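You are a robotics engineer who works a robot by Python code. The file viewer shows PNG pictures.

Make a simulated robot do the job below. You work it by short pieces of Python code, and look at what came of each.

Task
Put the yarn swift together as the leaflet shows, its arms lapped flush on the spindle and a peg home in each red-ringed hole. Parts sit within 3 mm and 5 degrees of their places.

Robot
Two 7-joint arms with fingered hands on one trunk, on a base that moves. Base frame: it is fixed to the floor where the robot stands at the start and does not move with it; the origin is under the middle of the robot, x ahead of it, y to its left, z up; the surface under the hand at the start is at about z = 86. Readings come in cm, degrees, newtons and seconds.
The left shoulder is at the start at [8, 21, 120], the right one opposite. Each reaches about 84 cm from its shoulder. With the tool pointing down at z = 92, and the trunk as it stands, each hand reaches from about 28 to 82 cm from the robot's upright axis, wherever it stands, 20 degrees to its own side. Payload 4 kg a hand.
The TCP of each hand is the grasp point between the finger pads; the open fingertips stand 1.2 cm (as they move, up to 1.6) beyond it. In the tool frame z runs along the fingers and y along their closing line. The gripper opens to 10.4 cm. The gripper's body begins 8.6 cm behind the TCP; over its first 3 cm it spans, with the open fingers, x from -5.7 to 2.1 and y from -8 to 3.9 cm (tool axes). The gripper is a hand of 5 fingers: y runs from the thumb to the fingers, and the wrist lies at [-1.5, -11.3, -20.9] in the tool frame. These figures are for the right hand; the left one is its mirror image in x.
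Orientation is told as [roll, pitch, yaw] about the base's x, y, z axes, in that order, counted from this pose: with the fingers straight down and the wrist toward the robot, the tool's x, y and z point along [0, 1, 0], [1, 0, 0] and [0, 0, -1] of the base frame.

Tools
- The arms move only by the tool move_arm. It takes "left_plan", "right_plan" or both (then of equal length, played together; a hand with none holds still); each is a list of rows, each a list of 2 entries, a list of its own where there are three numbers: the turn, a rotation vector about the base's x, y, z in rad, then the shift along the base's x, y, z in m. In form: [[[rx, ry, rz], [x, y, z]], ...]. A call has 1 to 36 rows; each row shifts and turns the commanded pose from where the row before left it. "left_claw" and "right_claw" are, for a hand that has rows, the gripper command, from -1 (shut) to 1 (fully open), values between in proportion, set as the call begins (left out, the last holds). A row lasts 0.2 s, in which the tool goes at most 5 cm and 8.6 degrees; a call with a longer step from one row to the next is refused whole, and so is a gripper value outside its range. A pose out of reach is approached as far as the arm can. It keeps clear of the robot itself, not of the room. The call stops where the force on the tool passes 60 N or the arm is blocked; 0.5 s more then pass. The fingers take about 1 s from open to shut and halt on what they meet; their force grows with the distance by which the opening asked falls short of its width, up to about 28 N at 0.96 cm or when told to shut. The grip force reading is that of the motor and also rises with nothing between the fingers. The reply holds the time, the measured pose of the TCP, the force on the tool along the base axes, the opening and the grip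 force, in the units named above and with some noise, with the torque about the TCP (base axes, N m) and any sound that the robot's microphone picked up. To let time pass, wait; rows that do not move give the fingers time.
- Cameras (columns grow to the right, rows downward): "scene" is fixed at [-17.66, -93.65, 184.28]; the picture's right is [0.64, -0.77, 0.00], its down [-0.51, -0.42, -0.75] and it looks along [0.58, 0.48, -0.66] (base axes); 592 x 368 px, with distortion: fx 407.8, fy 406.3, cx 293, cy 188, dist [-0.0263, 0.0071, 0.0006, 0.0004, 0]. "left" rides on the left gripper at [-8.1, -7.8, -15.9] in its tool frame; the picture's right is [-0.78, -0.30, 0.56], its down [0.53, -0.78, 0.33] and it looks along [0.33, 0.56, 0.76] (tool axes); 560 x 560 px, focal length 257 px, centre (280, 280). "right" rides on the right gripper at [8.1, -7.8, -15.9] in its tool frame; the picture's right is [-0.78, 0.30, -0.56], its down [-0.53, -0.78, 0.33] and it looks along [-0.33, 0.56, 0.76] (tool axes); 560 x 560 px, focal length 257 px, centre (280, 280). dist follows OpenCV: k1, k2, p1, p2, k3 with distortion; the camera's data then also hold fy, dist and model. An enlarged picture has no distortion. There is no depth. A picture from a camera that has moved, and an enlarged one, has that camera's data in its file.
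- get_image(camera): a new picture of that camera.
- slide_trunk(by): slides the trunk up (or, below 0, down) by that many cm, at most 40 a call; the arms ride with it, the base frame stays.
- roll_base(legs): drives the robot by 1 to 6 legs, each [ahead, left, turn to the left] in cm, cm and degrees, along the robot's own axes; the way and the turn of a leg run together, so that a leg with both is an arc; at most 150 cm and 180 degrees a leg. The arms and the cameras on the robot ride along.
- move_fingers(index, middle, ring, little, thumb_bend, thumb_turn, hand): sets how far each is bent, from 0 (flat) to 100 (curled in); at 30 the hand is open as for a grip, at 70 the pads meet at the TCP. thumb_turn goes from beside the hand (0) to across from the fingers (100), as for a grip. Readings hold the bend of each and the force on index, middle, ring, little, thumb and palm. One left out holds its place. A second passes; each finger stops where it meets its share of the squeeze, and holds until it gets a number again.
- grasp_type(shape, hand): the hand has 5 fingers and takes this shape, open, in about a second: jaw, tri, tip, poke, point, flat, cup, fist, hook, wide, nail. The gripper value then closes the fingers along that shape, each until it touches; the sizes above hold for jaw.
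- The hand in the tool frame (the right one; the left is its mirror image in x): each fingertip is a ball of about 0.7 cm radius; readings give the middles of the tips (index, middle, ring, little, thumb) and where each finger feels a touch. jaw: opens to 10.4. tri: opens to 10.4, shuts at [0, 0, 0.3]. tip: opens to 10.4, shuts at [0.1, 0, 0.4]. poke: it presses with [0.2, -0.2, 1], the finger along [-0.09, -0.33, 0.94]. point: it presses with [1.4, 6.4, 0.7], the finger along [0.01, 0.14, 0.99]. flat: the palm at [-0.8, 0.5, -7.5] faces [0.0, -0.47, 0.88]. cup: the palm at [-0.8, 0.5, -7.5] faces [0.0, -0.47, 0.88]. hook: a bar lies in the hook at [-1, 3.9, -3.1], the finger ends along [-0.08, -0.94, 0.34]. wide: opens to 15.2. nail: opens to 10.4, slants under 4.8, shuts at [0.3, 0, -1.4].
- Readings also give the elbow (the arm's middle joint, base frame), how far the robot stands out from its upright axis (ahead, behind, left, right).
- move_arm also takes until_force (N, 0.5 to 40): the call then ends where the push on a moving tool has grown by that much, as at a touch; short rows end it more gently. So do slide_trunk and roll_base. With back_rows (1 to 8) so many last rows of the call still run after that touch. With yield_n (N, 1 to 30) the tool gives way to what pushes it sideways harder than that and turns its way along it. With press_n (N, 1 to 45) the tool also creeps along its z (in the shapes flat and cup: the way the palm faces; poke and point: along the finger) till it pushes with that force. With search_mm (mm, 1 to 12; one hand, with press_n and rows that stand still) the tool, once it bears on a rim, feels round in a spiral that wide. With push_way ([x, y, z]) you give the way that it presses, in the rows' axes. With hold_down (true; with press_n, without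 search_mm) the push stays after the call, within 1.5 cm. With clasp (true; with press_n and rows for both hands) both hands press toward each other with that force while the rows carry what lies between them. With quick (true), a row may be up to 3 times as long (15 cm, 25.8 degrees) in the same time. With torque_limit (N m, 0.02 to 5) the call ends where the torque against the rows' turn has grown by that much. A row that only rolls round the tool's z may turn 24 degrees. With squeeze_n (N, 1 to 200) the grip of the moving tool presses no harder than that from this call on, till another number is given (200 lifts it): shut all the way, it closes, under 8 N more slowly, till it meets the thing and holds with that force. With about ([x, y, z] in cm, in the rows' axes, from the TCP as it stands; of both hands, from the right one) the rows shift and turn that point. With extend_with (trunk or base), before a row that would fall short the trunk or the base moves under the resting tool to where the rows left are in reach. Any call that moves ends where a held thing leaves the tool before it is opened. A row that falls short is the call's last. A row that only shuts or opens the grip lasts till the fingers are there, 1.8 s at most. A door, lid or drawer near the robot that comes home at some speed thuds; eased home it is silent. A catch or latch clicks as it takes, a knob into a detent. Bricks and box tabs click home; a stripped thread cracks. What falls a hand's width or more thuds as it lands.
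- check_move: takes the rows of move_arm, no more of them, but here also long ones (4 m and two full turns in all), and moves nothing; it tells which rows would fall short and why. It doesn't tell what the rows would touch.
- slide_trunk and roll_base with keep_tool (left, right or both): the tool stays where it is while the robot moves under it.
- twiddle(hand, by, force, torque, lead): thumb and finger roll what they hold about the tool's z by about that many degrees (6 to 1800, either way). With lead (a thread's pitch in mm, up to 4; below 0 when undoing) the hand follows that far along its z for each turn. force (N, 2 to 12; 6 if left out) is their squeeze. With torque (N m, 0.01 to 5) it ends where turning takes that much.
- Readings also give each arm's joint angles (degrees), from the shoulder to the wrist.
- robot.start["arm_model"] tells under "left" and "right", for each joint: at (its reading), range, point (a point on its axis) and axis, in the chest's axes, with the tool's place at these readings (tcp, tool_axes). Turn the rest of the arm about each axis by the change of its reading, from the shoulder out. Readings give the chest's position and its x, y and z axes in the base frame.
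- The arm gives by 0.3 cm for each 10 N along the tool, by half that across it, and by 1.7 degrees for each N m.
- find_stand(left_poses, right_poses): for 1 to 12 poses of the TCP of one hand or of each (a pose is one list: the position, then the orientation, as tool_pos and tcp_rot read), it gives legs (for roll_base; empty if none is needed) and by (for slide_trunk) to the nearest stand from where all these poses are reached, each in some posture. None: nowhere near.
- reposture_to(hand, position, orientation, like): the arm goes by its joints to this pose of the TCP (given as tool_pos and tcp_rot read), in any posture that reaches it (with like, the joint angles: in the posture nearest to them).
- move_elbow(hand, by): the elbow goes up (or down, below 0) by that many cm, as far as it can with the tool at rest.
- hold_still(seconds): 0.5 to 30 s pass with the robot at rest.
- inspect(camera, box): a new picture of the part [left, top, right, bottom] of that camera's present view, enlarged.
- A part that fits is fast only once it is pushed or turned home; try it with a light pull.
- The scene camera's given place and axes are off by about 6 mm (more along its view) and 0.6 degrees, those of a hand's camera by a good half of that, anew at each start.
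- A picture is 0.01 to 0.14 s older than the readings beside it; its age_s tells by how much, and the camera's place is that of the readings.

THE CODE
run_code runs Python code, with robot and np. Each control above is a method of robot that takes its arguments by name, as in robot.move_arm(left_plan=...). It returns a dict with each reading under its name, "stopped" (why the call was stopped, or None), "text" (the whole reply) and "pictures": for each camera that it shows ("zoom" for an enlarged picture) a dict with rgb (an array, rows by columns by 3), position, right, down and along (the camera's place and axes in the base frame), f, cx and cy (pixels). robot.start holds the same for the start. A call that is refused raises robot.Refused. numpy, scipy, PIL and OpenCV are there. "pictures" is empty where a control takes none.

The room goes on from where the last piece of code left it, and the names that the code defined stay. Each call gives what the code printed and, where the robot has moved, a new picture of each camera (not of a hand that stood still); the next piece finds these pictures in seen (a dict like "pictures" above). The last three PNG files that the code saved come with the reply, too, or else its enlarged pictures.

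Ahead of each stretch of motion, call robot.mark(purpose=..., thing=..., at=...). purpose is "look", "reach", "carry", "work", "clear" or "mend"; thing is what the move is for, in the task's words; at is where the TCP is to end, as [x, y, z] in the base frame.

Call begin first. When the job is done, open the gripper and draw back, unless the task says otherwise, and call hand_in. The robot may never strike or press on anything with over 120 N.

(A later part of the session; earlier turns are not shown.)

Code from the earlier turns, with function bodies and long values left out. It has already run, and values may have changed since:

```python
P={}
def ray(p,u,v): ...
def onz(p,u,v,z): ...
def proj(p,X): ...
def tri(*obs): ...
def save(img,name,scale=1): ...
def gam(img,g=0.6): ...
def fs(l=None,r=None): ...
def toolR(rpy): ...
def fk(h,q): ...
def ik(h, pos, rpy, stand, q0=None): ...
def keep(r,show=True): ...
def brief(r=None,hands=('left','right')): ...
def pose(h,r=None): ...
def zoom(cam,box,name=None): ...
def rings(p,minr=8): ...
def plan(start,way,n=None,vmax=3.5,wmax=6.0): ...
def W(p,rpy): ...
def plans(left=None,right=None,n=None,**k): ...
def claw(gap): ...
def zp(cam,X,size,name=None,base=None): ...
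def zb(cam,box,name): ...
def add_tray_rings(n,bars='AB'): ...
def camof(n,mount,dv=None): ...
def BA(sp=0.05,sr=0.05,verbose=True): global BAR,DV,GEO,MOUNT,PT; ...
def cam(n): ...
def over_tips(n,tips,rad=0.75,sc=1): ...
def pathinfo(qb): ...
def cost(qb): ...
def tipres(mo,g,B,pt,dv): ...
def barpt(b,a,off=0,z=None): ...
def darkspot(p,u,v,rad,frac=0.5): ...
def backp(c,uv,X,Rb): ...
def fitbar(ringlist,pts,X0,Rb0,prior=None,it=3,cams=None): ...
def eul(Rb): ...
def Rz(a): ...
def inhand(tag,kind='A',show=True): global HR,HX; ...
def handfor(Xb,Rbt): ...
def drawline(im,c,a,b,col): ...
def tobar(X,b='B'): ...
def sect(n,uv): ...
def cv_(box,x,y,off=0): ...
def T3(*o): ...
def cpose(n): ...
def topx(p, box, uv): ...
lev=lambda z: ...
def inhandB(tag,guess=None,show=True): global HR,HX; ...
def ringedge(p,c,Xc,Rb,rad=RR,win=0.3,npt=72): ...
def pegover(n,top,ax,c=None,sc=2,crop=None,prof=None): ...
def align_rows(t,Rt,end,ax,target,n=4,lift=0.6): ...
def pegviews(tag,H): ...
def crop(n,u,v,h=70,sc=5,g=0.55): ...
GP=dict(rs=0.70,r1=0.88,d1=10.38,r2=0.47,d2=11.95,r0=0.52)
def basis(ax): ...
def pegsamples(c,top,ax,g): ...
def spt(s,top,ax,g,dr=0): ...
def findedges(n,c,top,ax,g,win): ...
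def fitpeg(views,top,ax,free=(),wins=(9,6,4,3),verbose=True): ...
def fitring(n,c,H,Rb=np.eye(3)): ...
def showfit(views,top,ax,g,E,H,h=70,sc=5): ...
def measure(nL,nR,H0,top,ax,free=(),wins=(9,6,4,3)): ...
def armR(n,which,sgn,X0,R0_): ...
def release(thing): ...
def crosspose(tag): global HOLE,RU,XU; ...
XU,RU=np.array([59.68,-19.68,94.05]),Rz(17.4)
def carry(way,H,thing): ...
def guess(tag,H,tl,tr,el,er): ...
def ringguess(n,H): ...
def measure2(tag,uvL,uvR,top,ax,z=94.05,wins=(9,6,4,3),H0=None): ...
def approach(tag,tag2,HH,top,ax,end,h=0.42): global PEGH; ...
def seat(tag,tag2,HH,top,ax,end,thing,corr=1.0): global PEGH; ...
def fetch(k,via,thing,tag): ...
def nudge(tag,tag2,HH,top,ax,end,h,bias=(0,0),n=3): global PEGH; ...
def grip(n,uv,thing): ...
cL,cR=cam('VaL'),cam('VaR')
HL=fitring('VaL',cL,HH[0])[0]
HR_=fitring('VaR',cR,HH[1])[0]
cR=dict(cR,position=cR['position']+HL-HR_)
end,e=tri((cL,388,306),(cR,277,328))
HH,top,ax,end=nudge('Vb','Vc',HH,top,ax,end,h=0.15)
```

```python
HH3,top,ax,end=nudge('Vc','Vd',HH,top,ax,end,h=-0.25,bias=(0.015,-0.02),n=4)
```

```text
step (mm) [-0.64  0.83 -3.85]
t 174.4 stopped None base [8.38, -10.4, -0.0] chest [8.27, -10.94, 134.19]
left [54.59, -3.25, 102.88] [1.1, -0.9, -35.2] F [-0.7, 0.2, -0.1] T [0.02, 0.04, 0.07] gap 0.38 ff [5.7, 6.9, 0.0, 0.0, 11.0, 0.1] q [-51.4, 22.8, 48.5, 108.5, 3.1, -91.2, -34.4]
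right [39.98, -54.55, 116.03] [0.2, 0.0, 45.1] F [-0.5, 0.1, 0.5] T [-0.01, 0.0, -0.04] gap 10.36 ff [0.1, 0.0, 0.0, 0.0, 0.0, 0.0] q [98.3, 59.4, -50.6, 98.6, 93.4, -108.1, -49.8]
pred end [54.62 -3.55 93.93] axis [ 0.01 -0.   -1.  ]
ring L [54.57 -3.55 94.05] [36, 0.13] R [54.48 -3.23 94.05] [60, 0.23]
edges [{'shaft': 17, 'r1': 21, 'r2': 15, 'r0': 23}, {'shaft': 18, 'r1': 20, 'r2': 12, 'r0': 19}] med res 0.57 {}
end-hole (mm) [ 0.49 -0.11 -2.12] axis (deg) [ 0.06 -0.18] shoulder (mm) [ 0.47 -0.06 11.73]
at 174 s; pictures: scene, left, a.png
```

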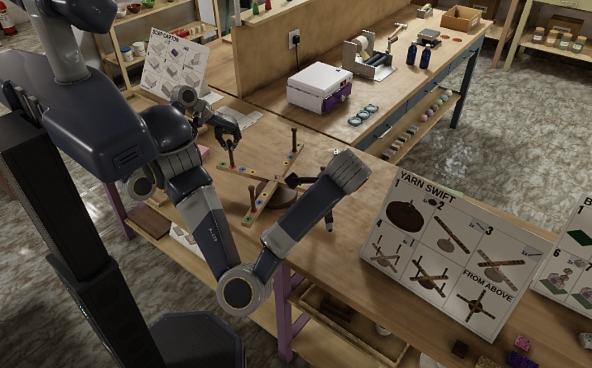

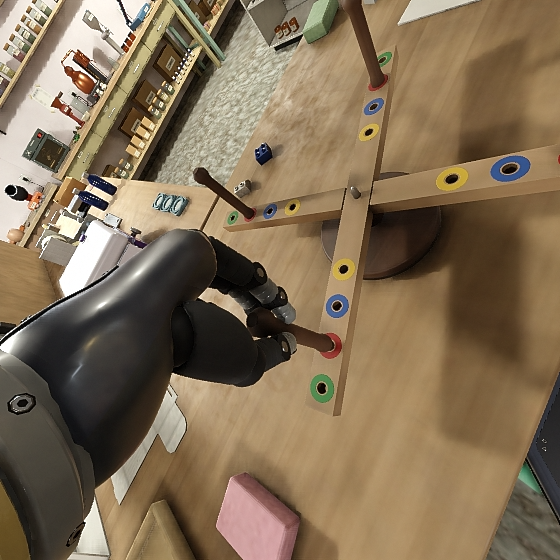

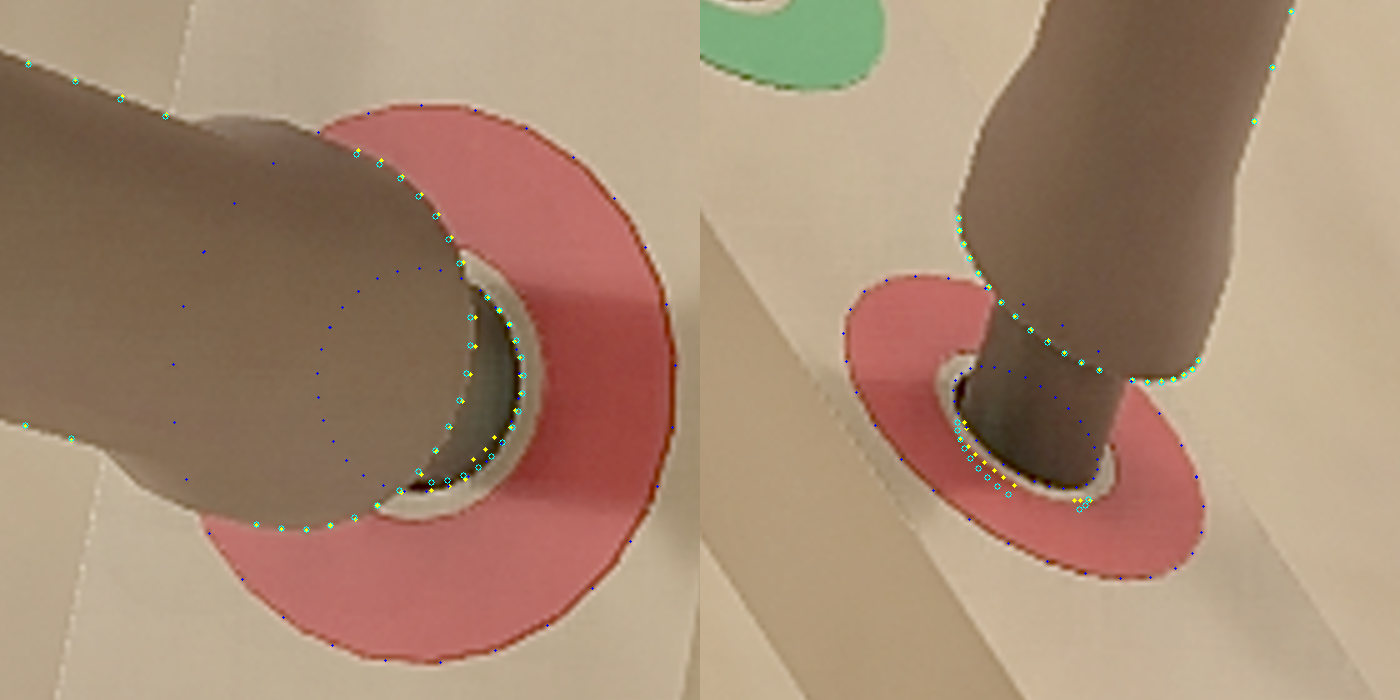

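```python
t,Rt=cpose('VdL');PEGH=(Rt.T@(top-t),Rt.T@ax)
rows=[[[0,0,0],[0,0,-x/100]] for x in (0.15,0.25,0.3,0.3,0.22)]
r=keep(robot.move_arm(left_plan=rows,until_force=3.5))
top,ax=pegviews('Ve',HH[1])
_=measure2('Ve',None,None,top,ax,H0=HH3,wins=(8,5,3))
```

```text
t 175.9 stopped None base [8.38, -10.4, -0.0] chest [8.25, -10.94, 134.21]
left [54.46, -3.37, 101.5] [1.1, -1.0, -35.2] F [0.0, -0.6, -0.8] T [-0.02, -0.02, 0.01] gap 0.38 ff [5.6, 7.0, 0.0, 0.0, 11.0, 0.0] q [-53.3, 21.1, 50.4, 107.6, 3.9, -88.8, -34.5]
right [39.97, -54.54, 116.04] [0.2, -0.1, 45.1] F [0.4, 0.3, 0.2] T [-0.01, -0.01, 0.03] gap 10.36 ff [0.0, 0.0, 0.1, 0.0, 0.0, 0.0] q [98.3, 59.4, -50.6, 98.6, 93.4, -108.1, -49.8]
pred end [54.44 -3.46 92.66] axis [ 0. -0. -1.]
ring L [54.43 -3.45 94.05] [23, 0.19] R [54.44 -3.3  94.05] [39, 0.34]
edges [{'shaft': 17, 'r1': 22, 'r2': 2, 'r0': 22}, {'shaft': 18, 'r1': 21, 'r2': 2, 'r0': 19}] med res 0.51 {}
end-hole (mm) [ -0.21   0.01 -14.03] axis (deg) [-0.05 -0.08] shoulder (mm) [-0.2   0.03 -0.18]
at 176 s; pictures: scene, left, a.png
```

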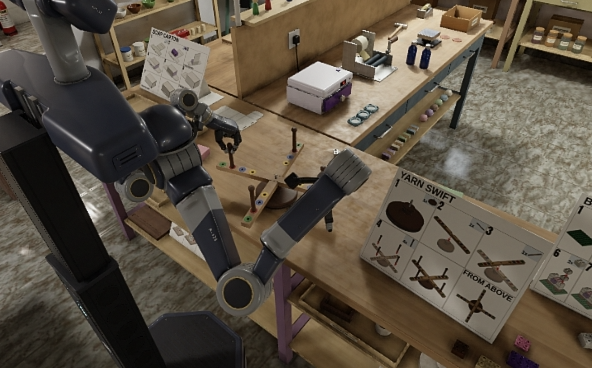

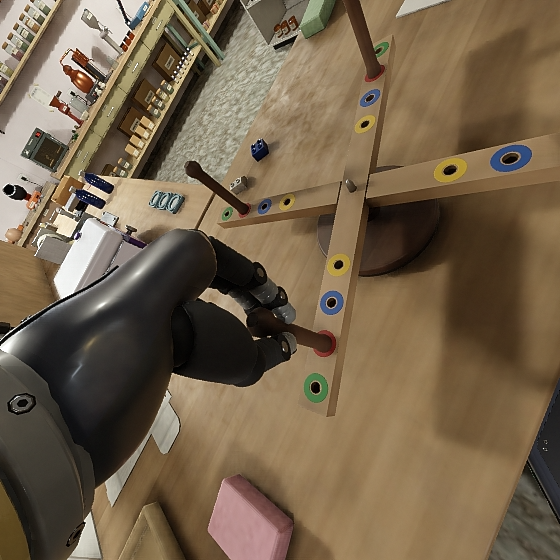

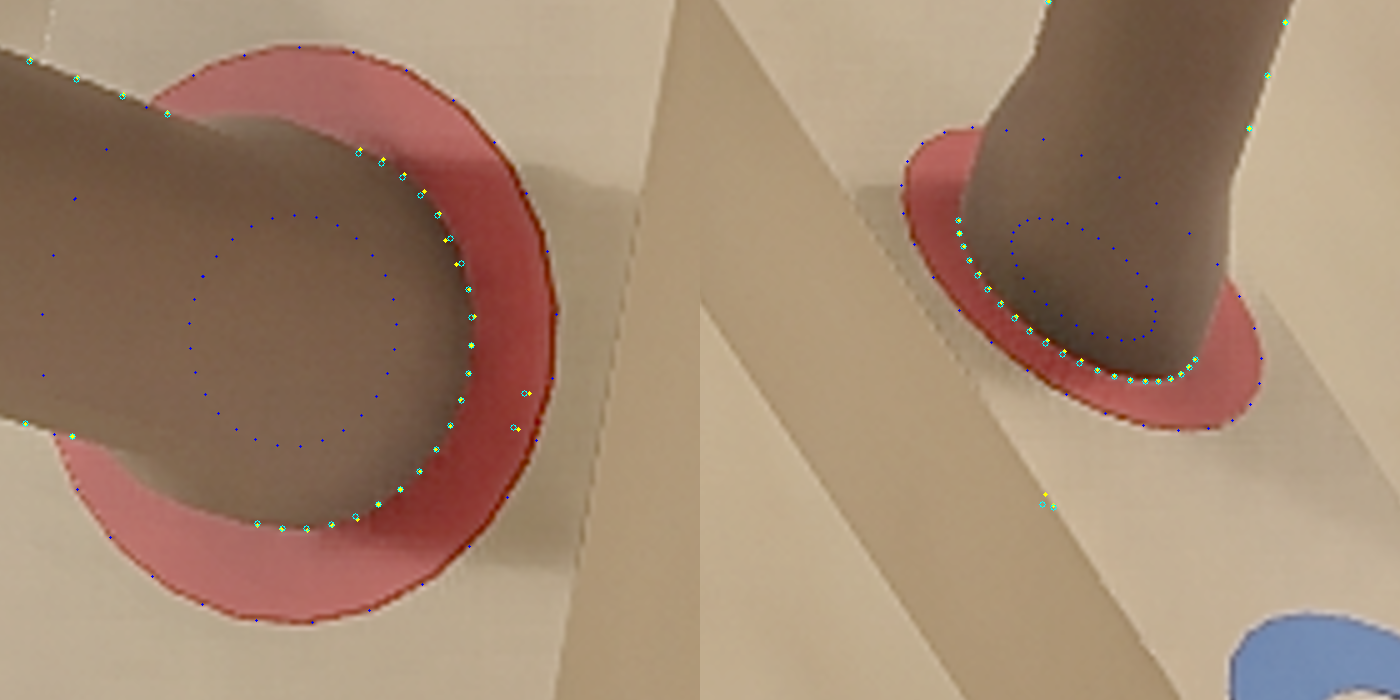

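```python
t,Rt=release("last peg in its hole")
robot.mark(purpose="clear",thing="finished yarn swift",at=[46,16,113])
up=[[[0,0,0],[0,0,x/100]] for x in (1.0,2.0,2.5)]
rows=up+plan((t+[0,0,5.5],Rt),[(t+[-0.5,1.0,8.5],Rt),W([46,16,113],[0,0,-40])],vmax=3.5)
c_=robot.check_move(left_plan=rows);print(c_['text'][:120])
if c_['text'].startswith('every'):
    r=keep(robot.move_arm(left_plan=rows,left_claw=1))
cl=robot.get_image(camera='left')['pictures'];cr=robot.get_image(camera='right')['pictures']
zp('left',XU+[0,0,4],300,'FL',base=cl);zp('right',XU+[0,0,3],200,'FR',base=cr)
save(np.hstack([gam(P[n]['rgb']) for n in ('FL','FR')]),'a.png')
zp('left',XU,94,'FLc',base=cl);zp('right',XU,94,'FRc',base=cr)
save(np.hstack([gam(P[n]['rgb']) for n in ('FLc','FRc')]),'b.png')
```

```text
every row is in reach
left fingertips at the last pose, as now bent (base frame): [[48.0, 13.1, 112.7], [49.2, 14.5, 112
t 181.1 stopped None base [8.38, -10.4, -0.0] chest [8.12, -10.78, 134.23]
left [46.05, 16.14, 113.09] [0.3, 0.1, -40.0] F [0.1, -0.1, -0.1] T [-0.01, -0.01, 0.02] gap 9.82 ff [0.0, 0.0, 0.0, 0.0, 0.0, 0.0] q [59.3, 33.6, -30.8, 120.4, 59.6, -115.6, -26.8]
right [40.0, -54.5, 116.04] [0.2, 0.0, 45.1] F [-0.2, 0.6, -0.4] T [-0.01, 0.0, -0.01] gap 10.36 ff [0.0, 0.0, 0.0, 0.0, 0.0, 0.0] q [98.3, 59.4, -50.6, 98.4, 93.4, -108.1, -49.9]
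at 181 s; pictures: scene, left, a.png, b.png
```

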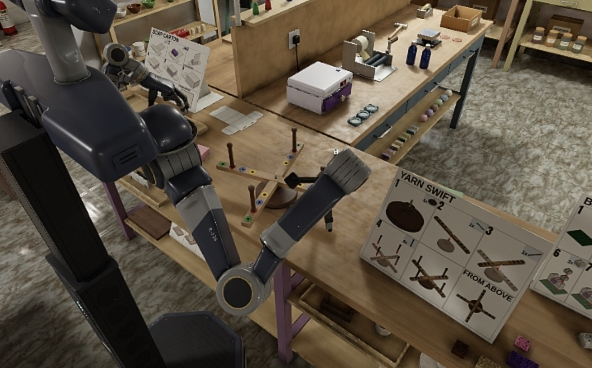

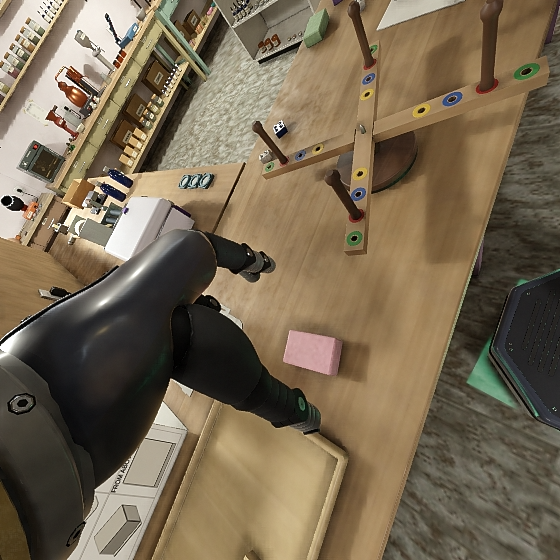

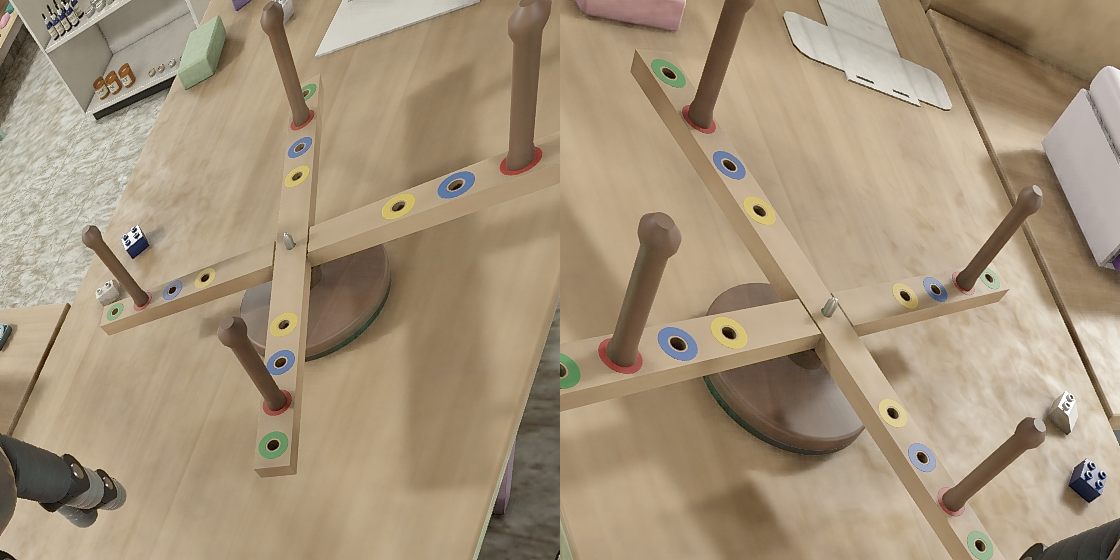

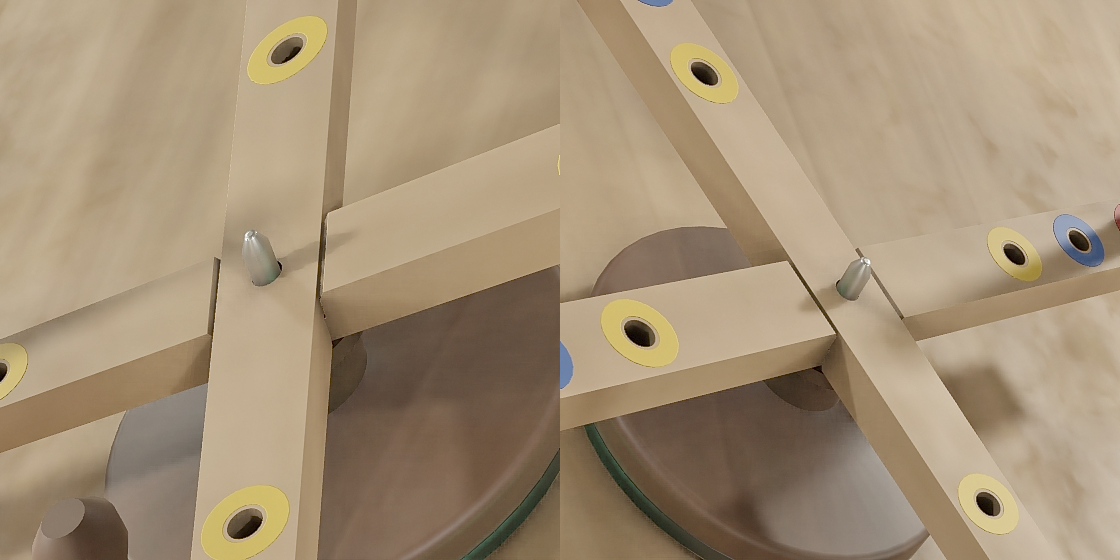

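```python
res={}
for nm,Rb0 in (('upper',Rz(17.4)),('lower',Rz(-72.6))):
    X0=np.array([59.65,-19.55,94.05]);gs=[]
    for sg in (1,-1):
        n='F'+nm+str(sg);zp('right',X0+Rb0@[0,sg*15,2],94,n,base=cr)
        gs+=[(n,sg*a) for a in (9,13,21)]
    res[nm]=fitbar(gs,[],X0,Rb0,it=5);print(nm,res[nm][0],eul(res[nm][1]))
Xu,Ru=res['upper'];Xl,Rl=res['lower']
holes={'left':Xu+Ru@[0,17,0],'right':Xu+Ru@[0,-17,0],'far':Xl+Rl@[0,17,0],'near':Xl+Rl@[0,-17,0]}
ims=[]
for k,Hk in holes.items():
    zp('left',Hk+[0,0,4.5],130 if k=='near' else 94,'Z'+k+'L',base=cl);zp('right',Hk+[0,0,4.5],94,'Z'+k+'R',base=cr)
    print(k)
    cL=cam('Z'+k+'L');HL,*a=fitring('Z'+k+'L',cL,Hk+[0,-0.2,0]);cR=cam('Z'+k+'R');cR=dict(cR,position=cR['position']+HL-Hk)
    views=[('Z'+k+'L',cL),('Z'+k+'R',cR)]
    top,ax,g,E=fitpeg(views,HL+[0,0,GP['d1']],np.array([0,0,-1.]),(),(10,7,4,3))
    print('  ring',HL,a,'shoulder-ring (mm)',(top+ax*g['d1']-HL)*10,'lean (deg)',np.degrees(ax[:2]))
    uv=proj(cR,HL+[0,0,0.7]);ims.append(crop('Z'+k+'R',int(uv[0]),int(uv[1]),70,3))
save(np.hstack(ims),'a.png')
tp,e=tri((cam('FLc'),250,233),(cam('FRc'),306,260));hb,e2=tri((cam('FLc'),266,272),(cam('FRc'),290,289));print('spindle tip over the top',tp,e,hb,e2)
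```

```text
n [72, 72, 72, 72, 72, 72] rms 0.55 dr -0.008 sd [0.01 0.01 0.01 0.06 0.16 0.03] pts []
upper [ 59.51 -19.61  94.18] [-0.01 -0.24 17.45]
n [45, 39, 52, 72, 72, 72] rms 0.54 dr -0.01 sd [0.02 0.02 0.03 0.2  0.07 0.02] pts []
lower [ 59.55 -19.55  94.12] [  0.13   0.2  -72.18]
left
edges [{'shaft': 18, 'r1': 21, 'r2': 6, 'r0': 16}, {'shaft': 18, 'r1': 21, 'r2': 2, 'r0': 6}] med res 0.35 {}
  ring [54.35 -3.38 94.17] [30, 0.16] shoulder-ring (mm) [ 0.02 -0.22 -0.04] lean (deg) [ 0.31 -0.36]
right
edges [{'shaft': 18, 'r1': 19, 'r2': 2, 'r0': 7}, {'shaft': 18, 'r1': 21, 'r2': 0, 'r0': 23}] med res 0.58 {}
  ring [ 64.4  -35.59  94.18] [27, 0.22] shoulder-ring (mm) [ 0.13 -0.11 -0.27] lean (deg) [0.52 0.22]
far
edges [{'shaft': 18, 'r1': 22, 'r2': 1, 'r0': 14}, {'shaft': 18, 'r1': 21, 'r2': 3, 'r0': 24}] med res 0.49 {}
  ring [ 75.45 -14.31  94.16] [23, 0.4] shoulder-ring (mm) [ 0.01 -0.22  0.02] lean (deg) [0.76 0.45]
near
edges [{'shaft': 18, 'r1': 22, 'r2': 0, 'r0': 1}, {'shaft': 18, 'r1': 21, 'r2': 3, 'r0': 20}] med res 0.38 {}
  ring [ 43.32 -24.81  94.08] [46, 0.2] shoulder-ring (mm) [ 0.28  0.45 -0.03] lean (deg) [0.19 0.34]
spindle tip over the top [ 59.52 -19.6   95.62] [0.06 0.06] [ 59.55 -19.61  94.16] [0.09 0.09]
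at 181 s; pictures: a.png
```

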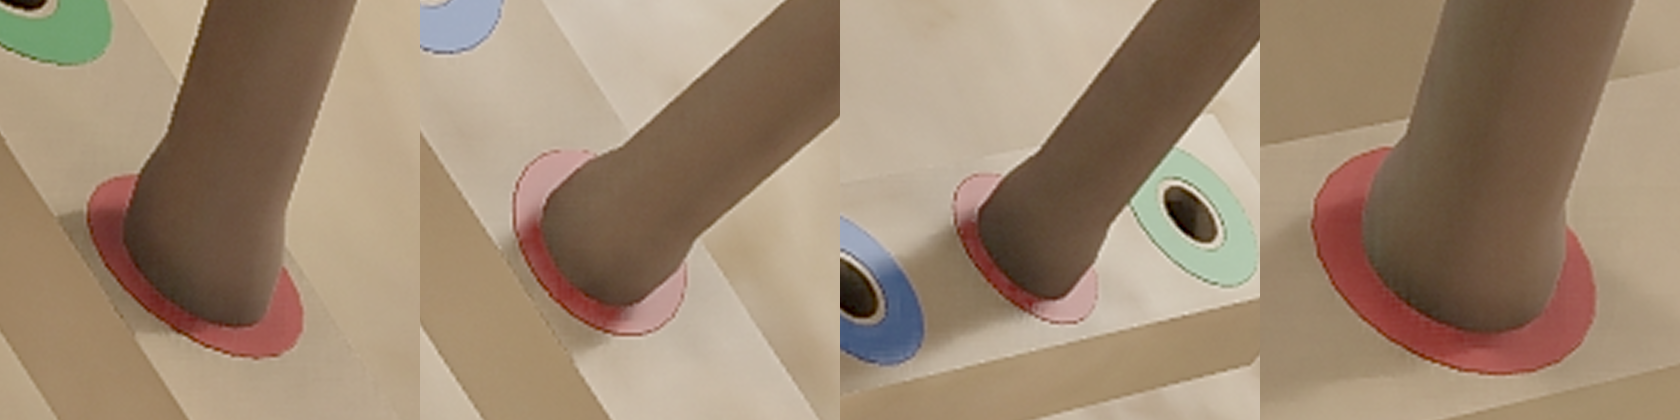

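Request:
hand_in()

```text
Handed in.
```

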